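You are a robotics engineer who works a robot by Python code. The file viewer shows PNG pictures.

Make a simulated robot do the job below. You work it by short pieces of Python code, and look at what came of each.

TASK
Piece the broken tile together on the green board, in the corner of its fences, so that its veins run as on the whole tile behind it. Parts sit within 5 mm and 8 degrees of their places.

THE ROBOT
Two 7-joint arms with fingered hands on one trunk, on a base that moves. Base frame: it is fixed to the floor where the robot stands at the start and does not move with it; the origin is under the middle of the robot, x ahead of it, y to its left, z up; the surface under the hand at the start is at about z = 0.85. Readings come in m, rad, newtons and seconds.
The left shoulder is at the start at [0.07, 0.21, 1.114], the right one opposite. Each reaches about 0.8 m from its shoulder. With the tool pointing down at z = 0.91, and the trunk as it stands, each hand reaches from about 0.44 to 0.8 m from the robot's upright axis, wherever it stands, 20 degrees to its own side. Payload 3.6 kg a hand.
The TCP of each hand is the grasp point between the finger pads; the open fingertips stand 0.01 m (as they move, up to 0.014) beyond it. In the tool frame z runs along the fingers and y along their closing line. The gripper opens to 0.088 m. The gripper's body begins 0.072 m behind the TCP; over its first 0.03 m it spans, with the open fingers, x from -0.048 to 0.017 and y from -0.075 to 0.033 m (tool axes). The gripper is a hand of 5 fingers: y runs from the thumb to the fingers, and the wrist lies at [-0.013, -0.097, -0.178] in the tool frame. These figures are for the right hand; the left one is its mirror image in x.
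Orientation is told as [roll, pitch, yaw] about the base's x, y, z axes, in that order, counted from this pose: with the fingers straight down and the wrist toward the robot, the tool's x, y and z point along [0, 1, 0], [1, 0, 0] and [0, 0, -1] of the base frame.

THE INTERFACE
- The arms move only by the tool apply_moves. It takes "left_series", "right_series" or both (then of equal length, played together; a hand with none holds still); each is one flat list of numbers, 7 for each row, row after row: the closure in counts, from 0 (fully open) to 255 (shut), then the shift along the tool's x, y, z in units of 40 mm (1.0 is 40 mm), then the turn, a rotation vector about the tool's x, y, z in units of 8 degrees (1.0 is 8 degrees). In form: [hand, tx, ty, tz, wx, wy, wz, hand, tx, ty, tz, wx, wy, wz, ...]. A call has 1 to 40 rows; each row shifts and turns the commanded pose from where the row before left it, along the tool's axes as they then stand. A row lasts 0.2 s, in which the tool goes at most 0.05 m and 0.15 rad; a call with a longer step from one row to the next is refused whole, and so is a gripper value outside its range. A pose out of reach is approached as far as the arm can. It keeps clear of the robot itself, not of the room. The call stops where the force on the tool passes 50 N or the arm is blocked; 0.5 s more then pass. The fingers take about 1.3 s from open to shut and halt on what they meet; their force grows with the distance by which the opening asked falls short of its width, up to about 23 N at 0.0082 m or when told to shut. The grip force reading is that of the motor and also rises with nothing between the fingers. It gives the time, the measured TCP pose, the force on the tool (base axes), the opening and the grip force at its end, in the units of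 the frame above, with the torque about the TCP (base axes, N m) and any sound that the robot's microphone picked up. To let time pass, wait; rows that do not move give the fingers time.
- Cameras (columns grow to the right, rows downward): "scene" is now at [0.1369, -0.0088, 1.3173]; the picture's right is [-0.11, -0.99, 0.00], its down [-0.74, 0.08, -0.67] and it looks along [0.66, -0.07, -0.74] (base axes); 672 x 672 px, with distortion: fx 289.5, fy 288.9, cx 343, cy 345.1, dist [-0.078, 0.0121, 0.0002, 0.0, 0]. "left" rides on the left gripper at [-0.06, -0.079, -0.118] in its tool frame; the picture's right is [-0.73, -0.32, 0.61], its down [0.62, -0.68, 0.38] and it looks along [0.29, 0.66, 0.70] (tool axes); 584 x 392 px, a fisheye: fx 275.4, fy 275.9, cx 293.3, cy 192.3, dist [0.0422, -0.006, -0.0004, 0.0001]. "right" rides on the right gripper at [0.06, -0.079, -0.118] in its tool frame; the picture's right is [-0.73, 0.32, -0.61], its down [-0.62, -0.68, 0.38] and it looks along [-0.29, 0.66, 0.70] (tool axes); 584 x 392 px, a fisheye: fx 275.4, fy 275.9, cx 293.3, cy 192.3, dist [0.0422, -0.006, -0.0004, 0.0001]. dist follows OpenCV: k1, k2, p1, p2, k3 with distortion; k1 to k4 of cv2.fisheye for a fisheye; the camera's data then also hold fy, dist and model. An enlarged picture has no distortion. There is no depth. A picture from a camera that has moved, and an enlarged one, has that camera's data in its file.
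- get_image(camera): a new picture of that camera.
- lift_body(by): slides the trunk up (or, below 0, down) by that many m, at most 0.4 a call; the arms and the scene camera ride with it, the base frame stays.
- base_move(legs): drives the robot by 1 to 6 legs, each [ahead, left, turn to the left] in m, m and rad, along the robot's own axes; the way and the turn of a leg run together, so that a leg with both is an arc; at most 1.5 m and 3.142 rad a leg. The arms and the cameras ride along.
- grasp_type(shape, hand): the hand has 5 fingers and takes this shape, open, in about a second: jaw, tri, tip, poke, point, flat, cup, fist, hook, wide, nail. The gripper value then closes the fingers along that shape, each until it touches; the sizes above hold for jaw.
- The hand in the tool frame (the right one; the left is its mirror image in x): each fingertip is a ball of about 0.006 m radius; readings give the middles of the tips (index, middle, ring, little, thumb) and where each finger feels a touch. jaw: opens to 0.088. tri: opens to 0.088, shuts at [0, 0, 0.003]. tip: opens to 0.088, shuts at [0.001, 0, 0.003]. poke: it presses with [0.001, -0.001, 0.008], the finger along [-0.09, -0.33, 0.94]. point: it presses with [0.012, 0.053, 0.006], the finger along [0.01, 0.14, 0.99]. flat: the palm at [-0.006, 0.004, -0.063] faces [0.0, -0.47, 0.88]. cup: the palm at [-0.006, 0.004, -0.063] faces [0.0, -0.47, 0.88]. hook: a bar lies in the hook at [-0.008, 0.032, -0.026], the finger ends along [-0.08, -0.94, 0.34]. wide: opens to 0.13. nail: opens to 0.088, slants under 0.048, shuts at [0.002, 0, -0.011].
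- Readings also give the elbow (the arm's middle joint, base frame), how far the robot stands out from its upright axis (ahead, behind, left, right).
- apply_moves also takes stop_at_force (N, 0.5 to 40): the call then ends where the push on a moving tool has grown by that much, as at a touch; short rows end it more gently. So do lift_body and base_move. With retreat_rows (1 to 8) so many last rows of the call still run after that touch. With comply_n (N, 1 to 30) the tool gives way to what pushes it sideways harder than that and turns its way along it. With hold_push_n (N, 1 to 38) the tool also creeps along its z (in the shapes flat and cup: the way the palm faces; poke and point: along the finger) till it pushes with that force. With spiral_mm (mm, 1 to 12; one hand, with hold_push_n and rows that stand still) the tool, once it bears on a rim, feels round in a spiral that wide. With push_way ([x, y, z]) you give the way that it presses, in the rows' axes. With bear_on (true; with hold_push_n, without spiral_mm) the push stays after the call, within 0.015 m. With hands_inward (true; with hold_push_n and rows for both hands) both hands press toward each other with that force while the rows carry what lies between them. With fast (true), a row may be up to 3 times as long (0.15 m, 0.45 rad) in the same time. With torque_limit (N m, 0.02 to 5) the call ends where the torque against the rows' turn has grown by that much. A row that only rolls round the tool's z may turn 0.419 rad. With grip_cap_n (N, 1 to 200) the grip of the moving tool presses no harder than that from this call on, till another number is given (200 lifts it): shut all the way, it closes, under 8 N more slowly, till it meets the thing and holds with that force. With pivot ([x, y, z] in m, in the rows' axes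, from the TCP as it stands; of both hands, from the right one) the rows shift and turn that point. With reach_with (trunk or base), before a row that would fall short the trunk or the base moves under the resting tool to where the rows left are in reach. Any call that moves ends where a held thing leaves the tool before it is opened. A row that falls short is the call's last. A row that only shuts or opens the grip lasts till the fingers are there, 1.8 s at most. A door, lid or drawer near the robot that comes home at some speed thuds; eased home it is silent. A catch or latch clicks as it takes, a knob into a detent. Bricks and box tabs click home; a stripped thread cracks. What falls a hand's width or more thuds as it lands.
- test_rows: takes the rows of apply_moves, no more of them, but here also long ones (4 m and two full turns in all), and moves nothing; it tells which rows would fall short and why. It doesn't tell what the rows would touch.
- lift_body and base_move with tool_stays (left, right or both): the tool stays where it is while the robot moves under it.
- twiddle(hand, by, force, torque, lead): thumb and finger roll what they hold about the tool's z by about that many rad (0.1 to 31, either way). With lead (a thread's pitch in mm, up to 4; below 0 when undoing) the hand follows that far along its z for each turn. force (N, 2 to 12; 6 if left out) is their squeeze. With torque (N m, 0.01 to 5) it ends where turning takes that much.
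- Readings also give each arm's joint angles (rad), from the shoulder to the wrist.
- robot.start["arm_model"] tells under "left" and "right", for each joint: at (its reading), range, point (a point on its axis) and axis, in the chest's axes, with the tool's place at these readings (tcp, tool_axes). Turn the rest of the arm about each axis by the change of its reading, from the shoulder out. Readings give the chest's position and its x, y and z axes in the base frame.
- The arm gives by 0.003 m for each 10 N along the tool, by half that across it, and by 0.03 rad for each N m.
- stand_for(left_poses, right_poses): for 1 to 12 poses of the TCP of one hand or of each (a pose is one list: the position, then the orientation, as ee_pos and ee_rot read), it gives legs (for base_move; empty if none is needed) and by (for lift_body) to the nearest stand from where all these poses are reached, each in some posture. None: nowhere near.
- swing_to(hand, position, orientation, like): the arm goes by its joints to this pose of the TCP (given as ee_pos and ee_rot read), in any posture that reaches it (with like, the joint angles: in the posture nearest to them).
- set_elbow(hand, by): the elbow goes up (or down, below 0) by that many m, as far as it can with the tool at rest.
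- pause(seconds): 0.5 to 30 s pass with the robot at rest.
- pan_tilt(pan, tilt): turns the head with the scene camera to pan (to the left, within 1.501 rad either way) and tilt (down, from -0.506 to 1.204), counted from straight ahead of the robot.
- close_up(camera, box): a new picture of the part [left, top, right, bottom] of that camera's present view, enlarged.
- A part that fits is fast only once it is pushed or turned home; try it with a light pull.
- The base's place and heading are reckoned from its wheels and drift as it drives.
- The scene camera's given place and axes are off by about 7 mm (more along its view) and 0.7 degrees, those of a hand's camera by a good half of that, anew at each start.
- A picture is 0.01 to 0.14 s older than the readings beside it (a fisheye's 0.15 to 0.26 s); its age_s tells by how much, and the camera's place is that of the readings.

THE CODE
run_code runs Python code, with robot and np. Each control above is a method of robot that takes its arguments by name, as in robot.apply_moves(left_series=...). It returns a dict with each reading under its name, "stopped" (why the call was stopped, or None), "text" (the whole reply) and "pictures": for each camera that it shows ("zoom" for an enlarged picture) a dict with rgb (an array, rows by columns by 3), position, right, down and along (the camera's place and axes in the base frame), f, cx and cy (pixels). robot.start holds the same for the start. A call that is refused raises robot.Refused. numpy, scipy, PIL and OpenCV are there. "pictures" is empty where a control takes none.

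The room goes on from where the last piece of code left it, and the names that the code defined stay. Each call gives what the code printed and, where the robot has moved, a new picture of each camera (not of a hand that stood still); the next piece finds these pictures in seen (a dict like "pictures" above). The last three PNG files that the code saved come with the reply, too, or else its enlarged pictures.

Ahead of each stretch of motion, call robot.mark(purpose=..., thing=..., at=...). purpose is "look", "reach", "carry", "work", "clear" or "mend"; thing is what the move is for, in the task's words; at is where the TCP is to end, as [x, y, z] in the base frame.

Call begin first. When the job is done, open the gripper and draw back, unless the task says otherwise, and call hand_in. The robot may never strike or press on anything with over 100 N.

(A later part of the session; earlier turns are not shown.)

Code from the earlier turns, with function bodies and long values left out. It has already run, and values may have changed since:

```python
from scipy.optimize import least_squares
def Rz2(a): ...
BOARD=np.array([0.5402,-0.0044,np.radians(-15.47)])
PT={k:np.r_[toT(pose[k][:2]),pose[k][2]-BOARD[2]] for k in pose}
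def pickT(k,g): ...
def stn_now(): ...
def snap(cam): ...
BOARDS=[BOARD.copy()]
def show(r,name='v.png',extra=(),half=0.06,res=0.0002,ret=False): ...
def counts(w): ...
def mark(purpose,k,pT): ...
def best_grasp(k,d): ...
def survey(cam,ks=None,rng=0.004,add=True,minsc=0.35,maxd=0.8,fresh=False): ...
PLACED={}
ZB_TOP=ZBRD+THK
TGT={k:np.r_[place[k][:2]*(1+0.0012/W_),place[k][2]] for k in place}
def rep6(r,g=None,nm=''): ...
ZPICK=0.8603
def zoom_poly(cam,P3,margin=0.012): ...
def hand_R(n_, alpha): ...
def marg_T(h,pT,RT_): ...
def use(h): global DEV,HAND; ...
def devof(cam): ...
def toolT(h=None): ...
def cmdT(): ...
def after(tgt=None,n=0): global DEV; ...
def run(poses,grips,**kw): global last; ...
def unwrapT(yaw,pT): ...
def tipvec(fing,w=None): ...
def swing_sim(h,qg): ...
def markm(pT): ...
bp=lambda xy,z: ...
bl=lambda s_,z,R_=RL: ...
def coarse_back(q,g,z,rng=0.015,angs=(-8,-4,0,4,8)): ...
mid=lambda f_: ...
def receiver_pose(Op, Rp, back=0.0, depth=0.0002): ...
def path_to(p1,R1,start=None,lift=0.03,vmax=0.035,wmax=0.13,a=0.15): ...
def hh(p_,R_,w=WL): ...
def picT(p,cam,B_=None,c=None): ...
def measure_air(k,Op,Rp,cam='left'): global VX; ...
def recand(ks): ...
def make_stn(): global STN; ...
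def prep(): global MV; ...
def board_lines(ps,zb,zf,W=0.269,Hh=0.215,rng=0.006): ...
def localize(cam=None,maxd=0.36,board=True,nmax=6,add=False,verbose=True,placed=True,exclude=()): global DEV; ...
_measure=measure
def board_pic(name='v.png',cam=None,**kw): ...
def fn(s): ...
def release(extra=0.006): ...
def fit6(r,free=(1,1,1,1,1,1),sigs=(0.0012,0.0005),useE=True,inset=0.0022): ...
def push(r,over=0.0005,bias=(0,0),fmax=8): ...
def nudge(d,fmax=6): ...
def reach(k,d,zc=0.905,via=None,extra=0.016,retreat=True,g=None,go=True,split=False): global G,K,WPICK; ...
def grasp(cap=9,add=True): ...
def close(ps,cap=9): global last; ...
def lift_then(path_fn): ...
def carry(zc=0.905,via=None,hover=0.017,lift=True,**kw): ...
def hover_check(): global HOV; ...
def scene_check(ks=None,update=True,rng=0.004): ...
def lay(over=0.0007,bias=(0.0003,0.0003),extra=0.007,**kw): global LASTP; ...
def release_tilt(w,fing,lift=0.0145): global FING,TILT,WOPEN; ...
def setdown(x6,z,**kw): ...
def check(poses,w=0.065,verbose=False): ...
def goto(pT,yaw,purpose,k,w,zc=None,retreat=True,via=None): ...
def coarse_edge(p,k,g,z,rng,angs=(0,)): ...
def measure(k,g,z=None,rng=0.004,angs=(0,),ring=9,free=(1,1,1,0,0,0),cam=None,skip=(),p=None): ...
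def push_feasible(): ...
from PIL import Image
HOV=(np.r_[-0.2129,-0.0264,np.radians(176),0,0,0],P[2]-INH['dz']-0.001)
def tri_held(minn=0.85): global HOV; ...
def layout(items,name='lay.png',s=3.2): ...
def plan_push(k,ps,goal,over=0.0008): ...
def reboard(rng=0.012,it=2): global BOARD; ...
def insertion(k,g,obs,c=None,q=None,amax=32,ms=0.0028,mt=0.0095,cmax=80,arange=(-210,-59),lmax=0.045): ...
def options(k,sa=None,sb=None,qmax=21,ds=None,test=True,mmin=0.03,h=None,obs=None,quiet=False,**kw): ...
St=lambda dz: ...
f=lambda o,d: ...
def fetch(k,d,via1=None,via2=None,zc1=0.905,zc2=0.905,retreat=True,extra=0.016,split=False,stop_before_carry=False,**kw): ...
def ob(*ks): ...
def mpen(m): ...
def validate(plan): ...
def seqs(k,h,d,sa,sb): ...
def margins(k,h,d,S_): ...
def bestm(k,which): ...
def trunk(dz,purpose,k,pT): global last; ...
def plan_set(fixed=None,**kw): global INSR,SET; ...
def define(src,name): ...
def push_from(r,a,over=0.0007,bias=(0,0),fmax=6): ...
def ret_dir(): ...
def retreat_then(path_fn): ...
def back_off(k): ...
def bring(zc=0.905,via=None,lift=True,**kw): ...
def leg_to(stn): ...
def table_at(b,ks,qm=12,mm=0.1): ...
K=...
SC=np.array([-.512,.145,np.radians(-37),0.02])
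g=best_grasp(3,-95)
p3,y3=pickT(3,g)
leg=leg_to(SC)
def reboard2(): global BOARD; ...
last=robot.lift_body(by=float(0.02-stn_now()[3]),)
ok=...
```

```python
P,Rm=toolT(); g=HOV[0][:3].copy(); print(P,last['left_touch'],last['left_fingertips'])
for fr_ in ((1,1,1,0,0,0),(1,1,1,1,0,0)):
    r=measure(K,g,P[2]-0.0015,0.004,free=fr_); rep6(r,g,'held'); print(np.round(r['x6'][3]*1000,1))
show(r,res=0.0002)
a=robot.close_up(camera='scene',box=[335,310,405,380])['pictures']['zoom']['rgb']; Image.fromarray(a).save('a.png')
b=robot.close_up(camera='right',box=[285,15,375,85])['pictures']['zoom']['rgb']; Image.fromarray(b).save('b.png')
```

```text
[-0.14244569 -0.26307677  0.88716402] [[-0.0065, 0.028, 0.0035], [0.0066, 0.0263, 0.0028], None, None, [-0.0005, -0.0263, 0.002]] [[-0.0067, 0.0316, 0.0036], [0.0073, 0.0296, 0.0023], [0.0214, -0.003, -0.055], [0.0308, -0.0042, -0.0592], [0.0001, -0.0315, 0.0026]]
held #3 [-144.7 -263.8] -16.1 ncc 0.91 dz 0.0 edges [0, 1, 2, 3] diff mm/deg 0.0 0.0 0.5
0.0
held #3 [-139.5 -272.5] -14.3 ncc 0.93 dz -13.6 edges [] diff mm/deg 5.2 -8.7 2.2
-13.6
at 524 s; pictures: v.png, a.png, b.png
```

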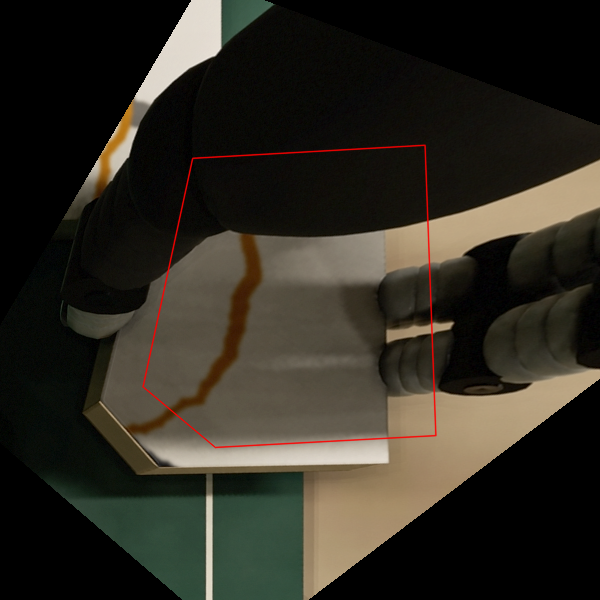

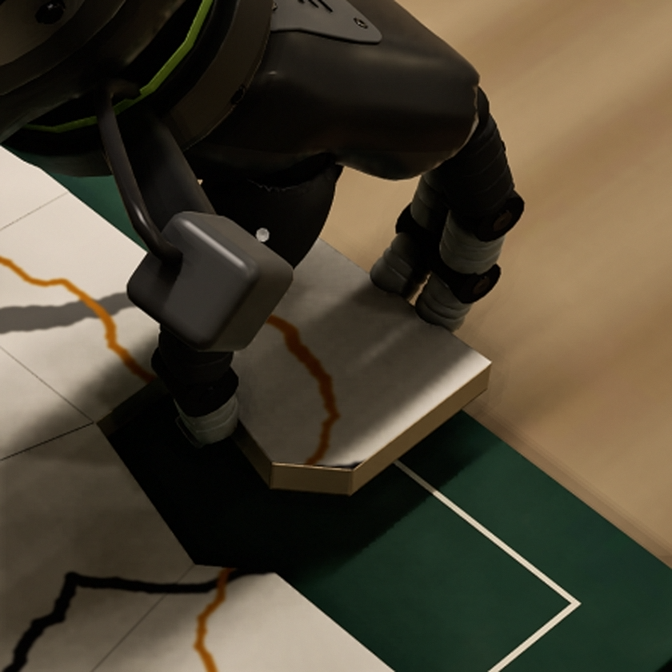

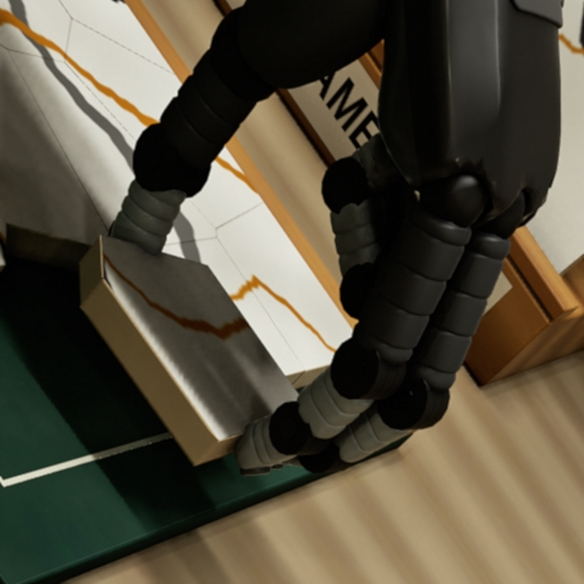

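```python
HOV=(np.r_[-0.1447,-0.2638,np.radians(-16.1),0,0,0],P[2]-0.0015)
print(lay(over=0.0010,bias=(0.0010,-0.0003),ms=0.0035))
```

```text
set-down 21 mm towards -98 deg, 7 off normal, fingers pushes
correction [-0.1  1.4] z 0.8682
t 525.9 n9 STOP stopped in row 9 (left hand): the force on the tool changed by as much| err mm [-0.7  1.5  2.9] mrad [ 1  5 -1] | F [0.1, -0.4, 0.2] gap 0.0473 grip 9.4 touch [0, 1, 4]
loc p19 p10 p8 wr wb dev [-0.9  2.   0.9] rms 0.30 z 0.8682
t 528.1 n5 | err mm [-2.2 -0.4 -0.1] mrad [-5  0  0] | F [-0.2, 0.3, -0.7] gap 0.0606 grip 0.1 touch []
loc p19 p7 p12 p10 wb dev [0.3 1.  1.7] rms 0.72 z 0.8751
released #3 [-143.  -260.7] 343.5 ncc 0.99 dz 0.0 edges [0, 1, 2, 3] diff mm/deg 1.8 1.7 -0.0
dz -2.2  ball z 7.5  other tip clear 16.2
push 18.9 mm, 6 deg off normal, corner 25.5 mm, gap 4.3, side shift -0.3, yaw change 6.0
t 530.1 n8 | err mm [-2.1  0.6  1. ] mrad [ 0  3 -4] | F [-1.5, -2.1, -0.6] gap 0.0615 grip 0.1 touch [0, 1]
loc p19 p12 p10 p8 wr wb dev [-2.2  0.3  0.8] rms 0.28 z 0.8776
pushed #3 [-142.7 -242.7] 344.9 ncc 0.91 dz 0.0 edges [0, 1, 2, 3] diff mm/deg -0.7 -1.1 1.4
tip gap [-0.1  0.1] ball z [9.1 9.2]
neighbours vs record: 19:(0.1 0.2 -0.0) 10:(-0.2 0.1 -0.0)
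True
at 530 s; pictures: scene, left, v.png
```

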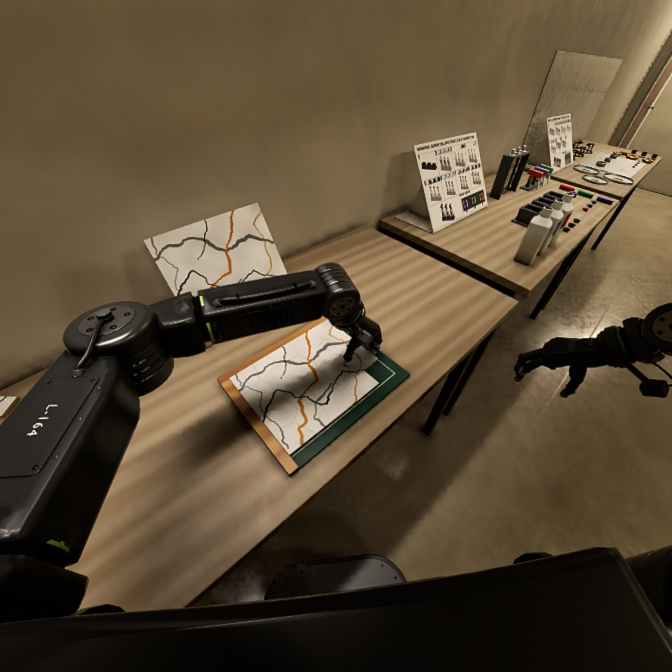

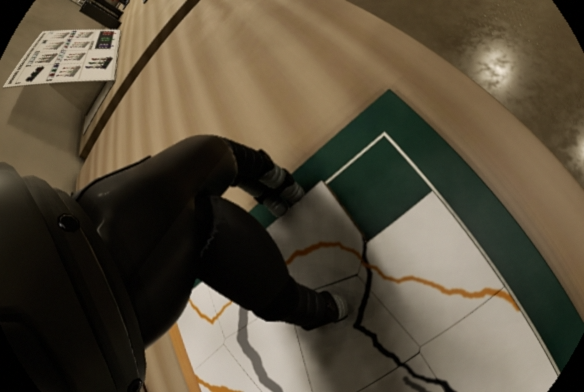

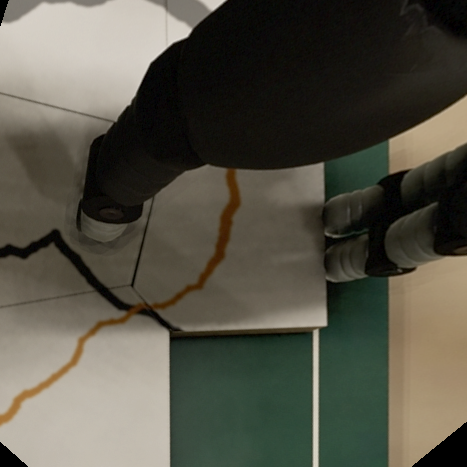

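```python
LASTP=3; options(0,qmax=7)
ok=reach(0,-87,via=(0.0,0.08),extra=0.014,short=np.array([-0.003,0])); print(ok)
if ok: ok=grasp(); print(ok,last['left_joint angles']); scene_check([3,7,10,19])
if ok: print(bring(0.905,(-0.02,0.10),ms=0.0035))
```

```text
#0 l place -95 pick -46 q5 w46 m 0.04 0.59 clr 17 993 | ins l19 dir-100 an9 F sh3 yaw-90 | True 
#0 l place -90 pick -41 q0 w45 m 0.15 0.58 clr 18 993 | ins l19 dir-100 an9 F sh5 yaw-90 | True 
#0 l place -85 pick -36 q5 w46 m 0.24 0.56 clr 16 993 | ins l19 dir-100 an9 F sh7 yaw-90 | True 
#0 l place -5 pick 43 q6 w44 m 0.27 0.05 clr 18 993 | ins l19 dir-167 an12 T sh8 yaw-5 | False ([5, 6, 7, 8], 'row 10: joint 2, 6 at its end (1 is at the shoulder); short by 0.004 m and
grasp w 46.0 l 0 an [-3. -3. -3.] pick yaw -39
check n=28 clear 20 mm reach ok
t 536.2 n28 | err mm [-2.4  3.1  3. ] mrad [ 4  1 -3] | F [-0.7, 1.3, 0.6] gap 0.0592 grip 0.0 touch []
True
loc 0 dev [-0.1 -0.8  0.2] rms 0.46 z 0.8812
target #0 [268.4 405.4] 15.2 ncc 1.00 dz 0.0 edges [0, 1, 2, 3] diff mm/deg 0.0 -0.1 -0.3
correction mm [ 5.1 -2.4] deg -0.1
t 538.1 n7 | err mm [ 1.7 -0.2  1. ] mrad [ 4 -1  3] | F [0.4, 0.0, 1.8] gap 0.0592 grip 0.0 touch [1, 4]
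t 539.4 n0 |  | F [0.0, -0.3, 3.4] gap 0.0437 grip 6.9 touch [1, 4]
w 0.0460 [[0.0094, 0.0236, 0.0084], [-0.0011, -0.031, 0.0054]]
no landmarks
gripped #0 [267.5 405.6] 14.8 ncc 1.00 dz -0.2 edges [0, 1, 2] diff mm/deg -0.8 0.2 -0.4
tilt [-0.4  0. ] inh [-2.4 -0.4] dz 1.5
True [1.213, 1.34, -1.501, 0.759, 2.232, -0.843, -0.901]
scene: 3:(-0.5 -1.1 0.5) 7:(-0.5 -0.5 0.3) 10:(0.4 -1.2 0.2) 19:(-0.6 -0.7 -0.0) | not seen: []
set-down 18 mm towards -102 deg, 12 off normal, fingers pushes
check n=29 clear 18 mm reach ok
t 545.7 n29 | err mm [-0.8 -1.6  0. ] mrad [-2 -2 -5] | F [-0.2, -0.3, -1.1] gap 0.0399 grip 9.3 touch [0, 1, 4]
loc p19 p3 p10 dev [-0.8  2.3 -1.9] rms 0.19 z 0.8862
held #0 [-195.4 -262.7] -30.2 ncc 0.93 dz -2.3 edges [0, 1] diff mm/deg 0.6 -1.4 2.7
tilt [3.5 2.7]
no view from scene 0.29
set-down 20 mm towards -102 deg, 12 off normal, fingers pushes
push yaw -90 (from -89)
check n=5 clear 264 mm reach ok
True
at 546 s; pictures: scene, left, v.png
```

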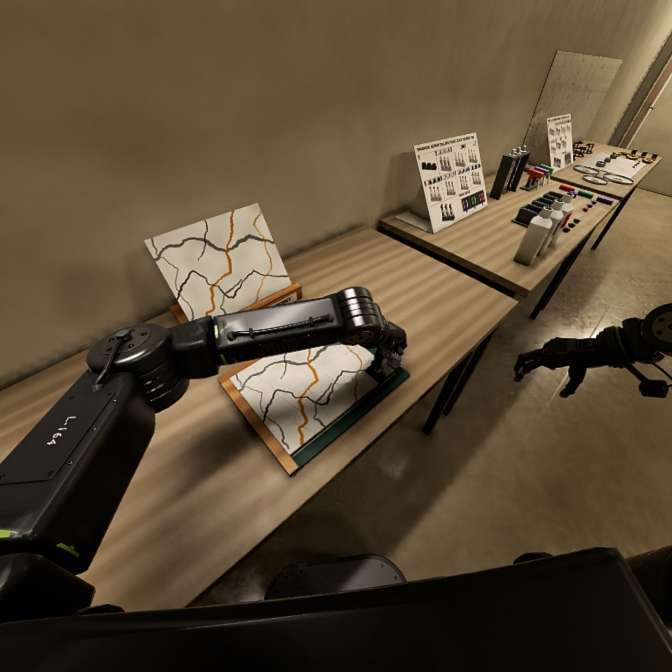

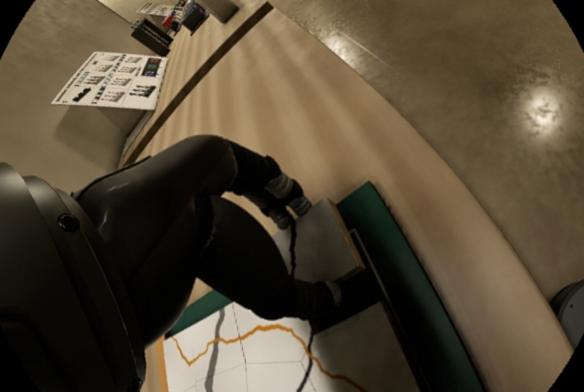

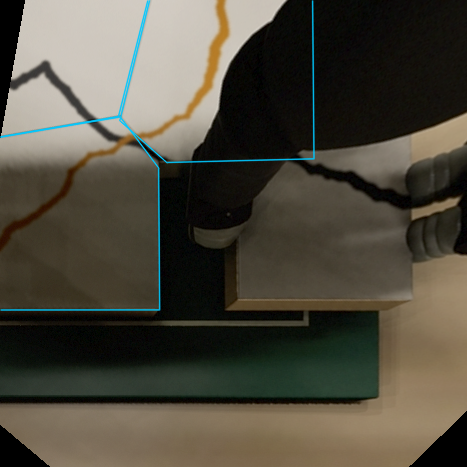

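```python
P,Rm=toolT(); g=HOV[0][:3].copy(); print(np.degrees(TGT[0][2]),P,HOV[1])
for z in (P[2]-0.001,P[2]-0.003):
    r=measure(K,g,z,0.004,angs=(-4,-2,0,2)); rep6(r,g,'flat %.4f'%z)
r=measure(K,g,P[2]-0.002,0.004,angs=(-4,-2,0,2)); show(r,res=0.0002)
```

```text
327.380227048958 [-0.19544058 -0.26365591  0.88617691] 0.8823466728911668
flat 0.8852 #0 [-206.8 -337.7] -40.2 ncc 0.00 dz 0.0 edges [] diff mm/deg -11.4 -74.9 -10.0
flat 0.8832 #0 [-195.6 -262.2] -32.4 ncc 0.92 dz 0.0 edges [1] diff mm/deg -0.2 0.5 -2.2
at 546 s; pictures: v.png
```

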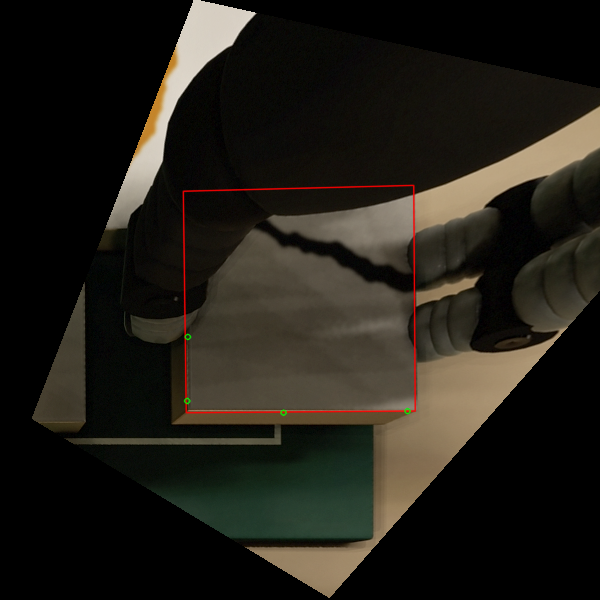

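```python
rep6(r,g,'used'); HOV=(np.r_[r['pose']+[0.0003,-0.0003,0],0,0,0],P[2]-0.002)
print(lay(over=0.0010,bias=(0.0014,-0.0003),ms=0.0035))
```

```text
used #0 [-196.2 -261.6] -32.2 ncc 0.91 dz 0.0 edges [0, 1] diff mm/deg -0.8 1.2 -2.0
set-down 19 mm towards -102 deg, 12 off normal, fingers pushes
correction [-1.  -1.6] z 0.8687
t 548.1 n9 STOP stopped in row 9 (left hand): the force on the tool changed by as much| err mm [-2.4 -2.   2.2] mrad [-2 -4 -2] | F [0.2, 0.5, -0.7] gap 0.0392 grip 8.8 touch [0, 1, 4]
loc p19 p3 p10 dev [-1.2  1.4  0.1] rms 0.17 z 0.8684
t 550.6 n5 | err mm [-1.7 -1.9 -0.6] mrad [-5  5  2] | F [-0.9, -0.2, -0.2] gap 0.0572 grip 0.1 touch []
loc p19 p3 p10 dev [-0.3  2.1 -0.1] rms 0.18 z 0.8759
released #0 [-197.5 -263.9] 327.4 ncc 0.99 dz 0.0 edges [0, 1, 2] diff mm/deg -0.6 -0.5 0.1
dz -0.3  ball z 8.3  other tip clear 16.7
push 19.7 mm, 18 deg off normal, corner 14.9 mm, gap 5.5, side shift -10.5, yaw change -3.0
t 553.0 n10 | err mm [-0.3  1.5  0.5] mrad [ 6 -1  3] | F [-0.1, -0.6, 0.7] gap 0.0576 grip 0.1 touch [0, 1]
loc p3 p7 p9 p10 dev [-1.3 -0.8 -0.1] rms 0.34 z 0.8775
pushed #0 [-193.6 -244.9] 327.0 ncc 0.94 dz 0.0 edges [1, 2] diff mm/deg -0.9 -0.0 -0.4
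tip gap [ 0.3 -0.7] ball z [8.7 9.9]
neighbours vs record: 3:(-0.0 0.2 -0.0)
True
at 553 s; pictures: scene, left, v.png
```

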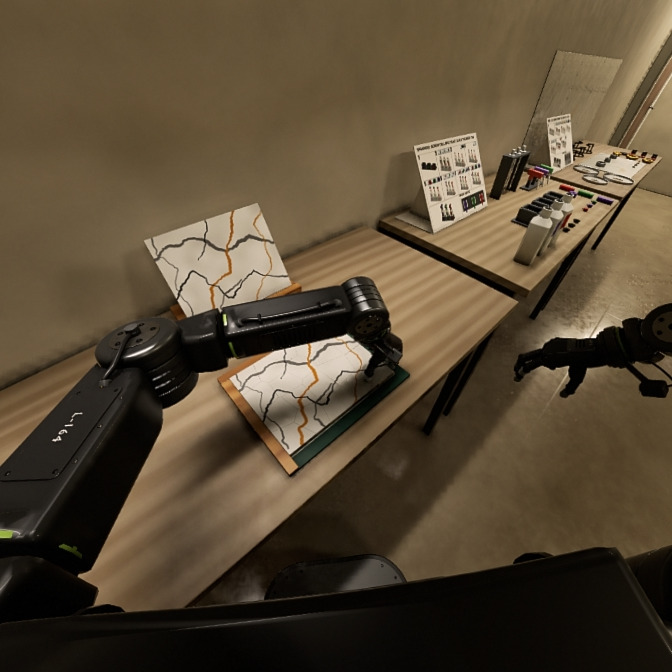

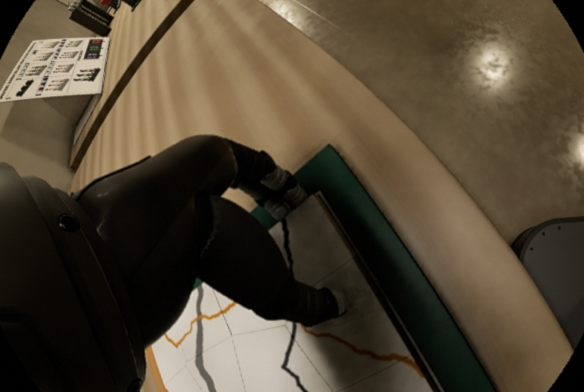

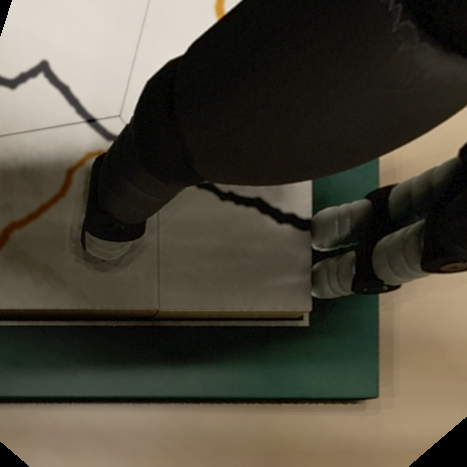

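```python
print(counts(0.088))
ok=goto([-0.06,0.24,1.02],np.radians(-65),'clear',0,0.0875,zc=1.0); print(ok)
o=scene_check(); e=np.array([(o[k]-TGT[k]) for k in o]); print(len(o),'max mm %.1f  max deg %.1f'%(np.linalg.norm(e[:,:2],axis=1).max()*1000,np.degrees(np.abs(e[:,2]).max())))
board_pic(cam='scene',c=(-0.11,-0.135),half=0.155)
a=robot.close_up(camera='scene',box=[130,190,320,380])['pictures']['zoom']['rgb']; Image.fromarray(a).save('ref.png')
print(last['left_finger_gap'],last['right_finger_gap'],last.get('left_touch'),last.get('right_touch'))
```

```text
0.0
check n=23 clear 232 mm row 17, 18, 19 (row 17: joint 4 at its end (1 is at the shoulder); short by 0.01 m and 0.017 rad; another posture of the arm reaches the last pose; with reach_with the robot looks for a place from which the rows are in reach)
False
scene: 11:(0.6 -0.3 0.0) 5:(0.1 -0.6 -0.0) 15:(0.4 -0.3 -0.0) 6:(-0.0 -0.7 -0.0) 17:(0.0 -0.3 -0.2) 18:(-0.1 -0.4 0.0) 14:(0.1 -0.5 0.0) 13:(0.3 -0.6 -0.0) 2:(-0.0 -1.2 0.1) 4:(0.2 -1.1 0.0) 10:(0.2 -1.2 0.2) 1:(-0.2 -0.6 -0.2) 16:(0.0 -0.7 -0.3) 12:(-0.4 -0.6 -0.1) 7:(-0.4 -0.6 0.3) 3:(-0.5 -1.1 0.4) 0:(-1.3 -0.8 1.2) | not seen: [9, 8, 19]
17 max mm 1.6  max deg 1.2
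0.0576 0.0674 [[-0.0081, 0.0292, 0.0051], [0.0071, 0.0289, 0.0038], None, None, None] None
at 553 s; pictures: scene, v.png, ref.png
```

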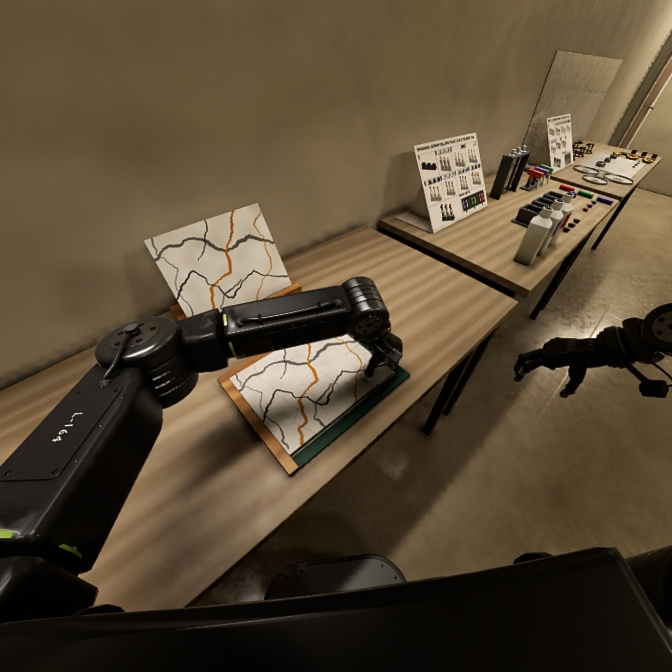

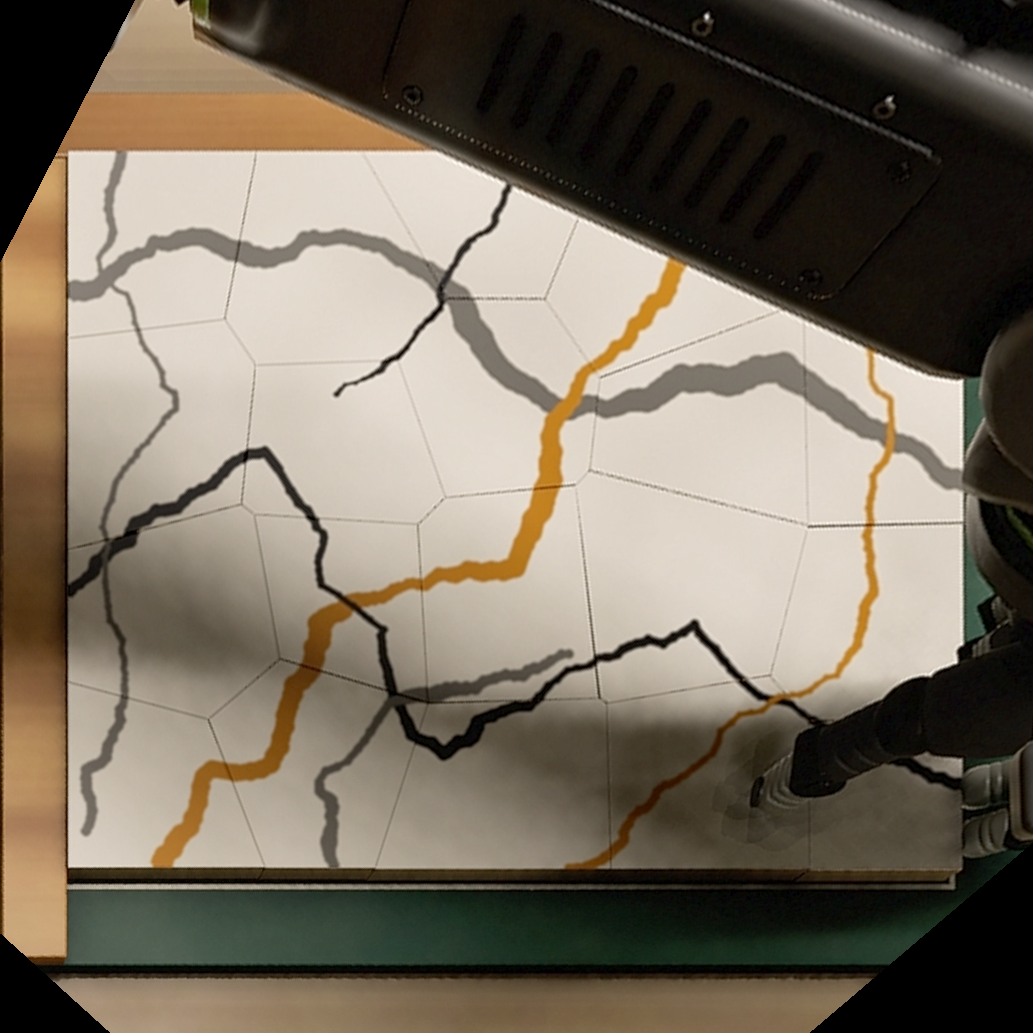

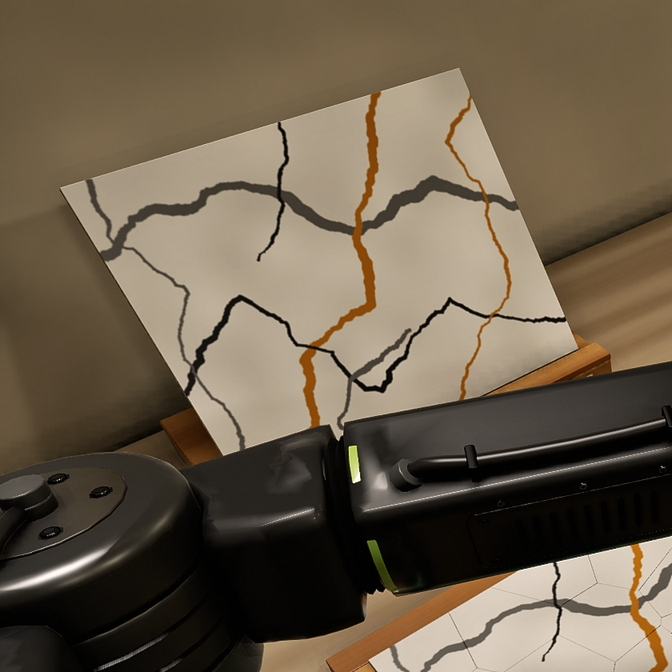

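```python
ok=goto([0.04,0.20,0.99],np.radians(-60),'clear',0,0.0875,zc=0.98,via=(-0.04,0.0)); print(ok)
o=scene_check(); e=np.array([(o[k]-TGT[k]) for k in o]); print(len(o),'max mm %.1f  max deg %.1f'%(np.linalg.norm(e[:,:2],axis=1).max()*1000,np.degrees(np.abs(e[:,2]).max())))
board_pic(cam='scene',c=(-0.11,-0.135),half=0.155)
a=robot.close_up(camera='scene',box=[130,190,320,380])['pictures']['zoom']['rgb']; Image.fromarray(a).save('ref.png')
print(last['left_finger_gap'],last['right_finger_gap'],last.get('left_touch'),last.get('right_touch'))
```

```text
t 558.6 n22 | err mm [-1.9 -0.7 -0.5] mrad [ 6  1 -5] | F [-0.1, -0.4, -0.1] gap 0.0819 grip 0.0 touch []
True
scene: 11:(0.2 -0.3 0.0) 5:(-0.0 -0.5 0.0) 15:(0.2 -0.2 0.0) 6:(-0.0 -0.7 -0.0) 17:(-0.2 -0.2 -0.2) 18:(-0.2 -0.4 -0.0) 13:(0.1 -0.5 -0.0) 2:(0.0 -1.1 0.1) 4:(-0.0 -1.0 0.0) 9:(0.4 -1.3 0.7) 8:(0.2 -0.9 0.1) 10:(0.1 -1.1 0.2) 1:(-0.4 -0.5 -0.2) 16:(-0.1 -0.6 -0.3) 12:(-0.6 -0.6 -0.1) 7:(-0.5 -0.4 0.3) 19:(-0.6 -0.6 0.0) 3:(-0.8 -1.0 0.4) 0:(-1.0 -0.7 0.1) | not seen: [14]
19 max mm 1.4  max deg 0.7
0.0819 0.0674 None None
at 559 s; pictures: scene, left, v.png, ref.png
```

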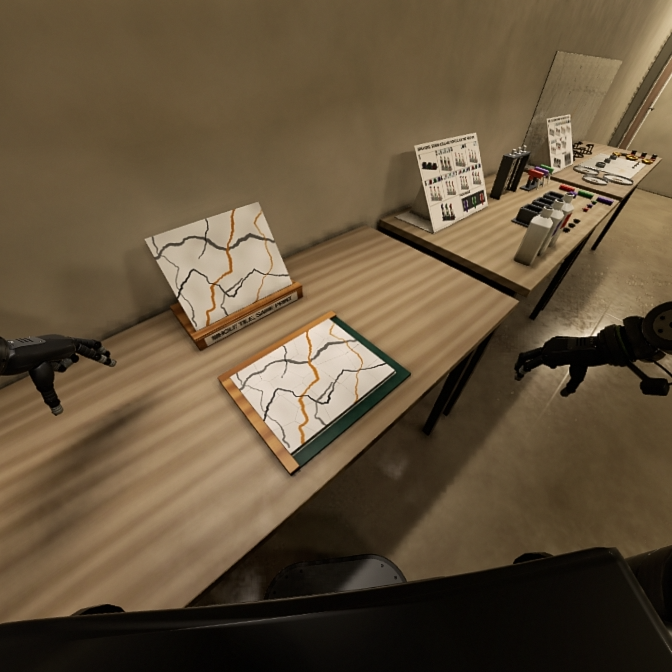

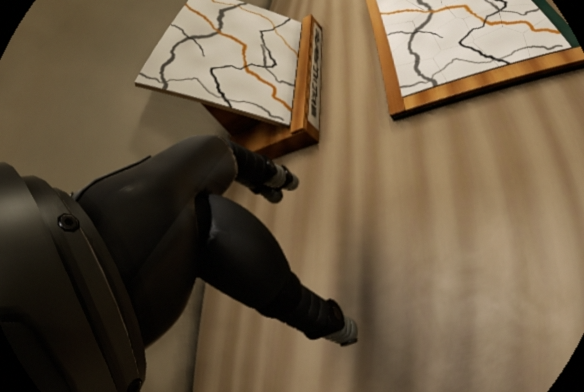

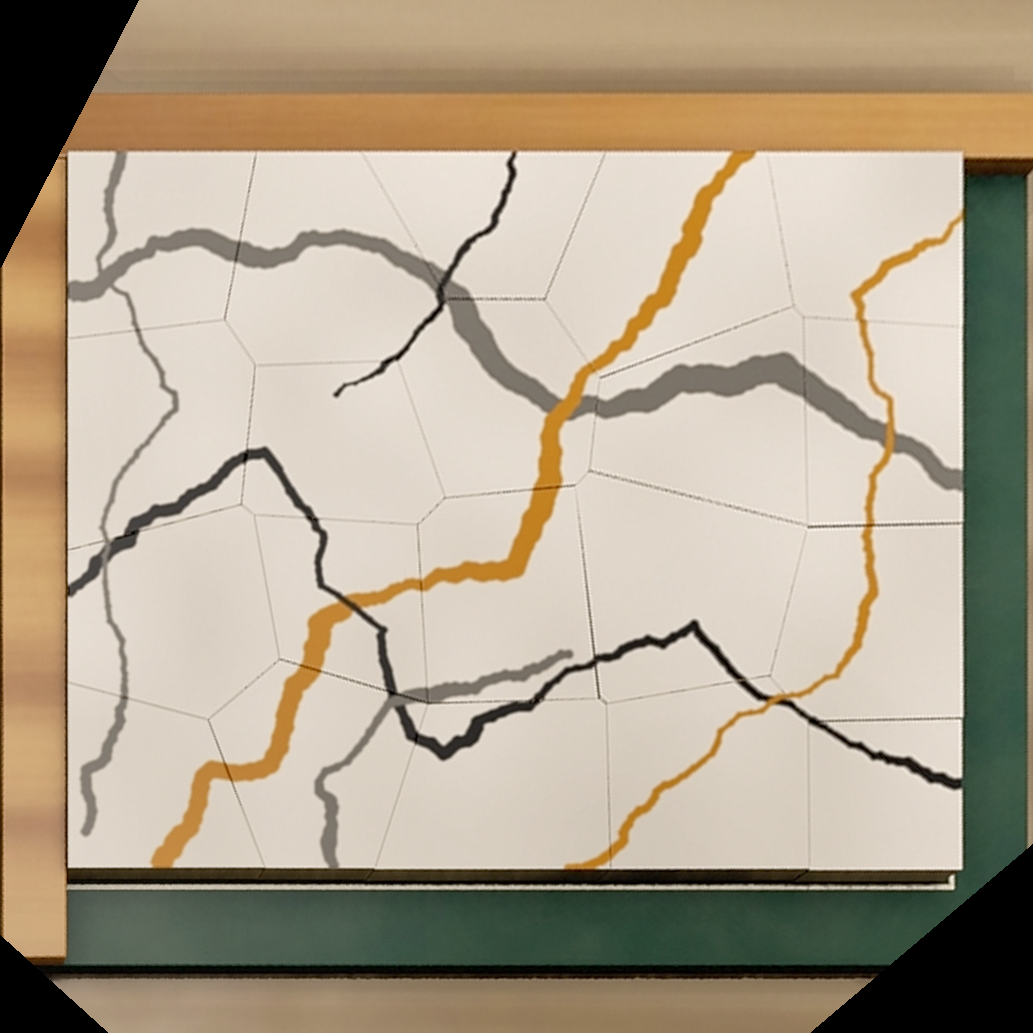

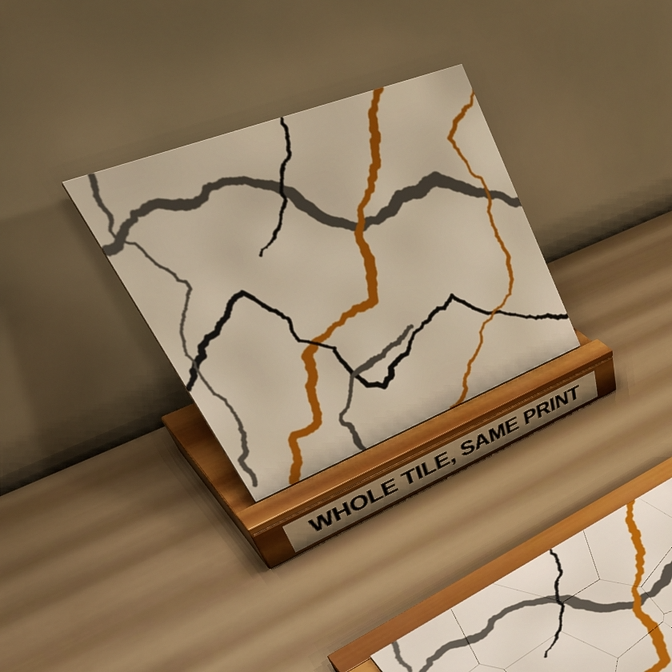

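Request:
hand_in()

```text
Handed in.
```

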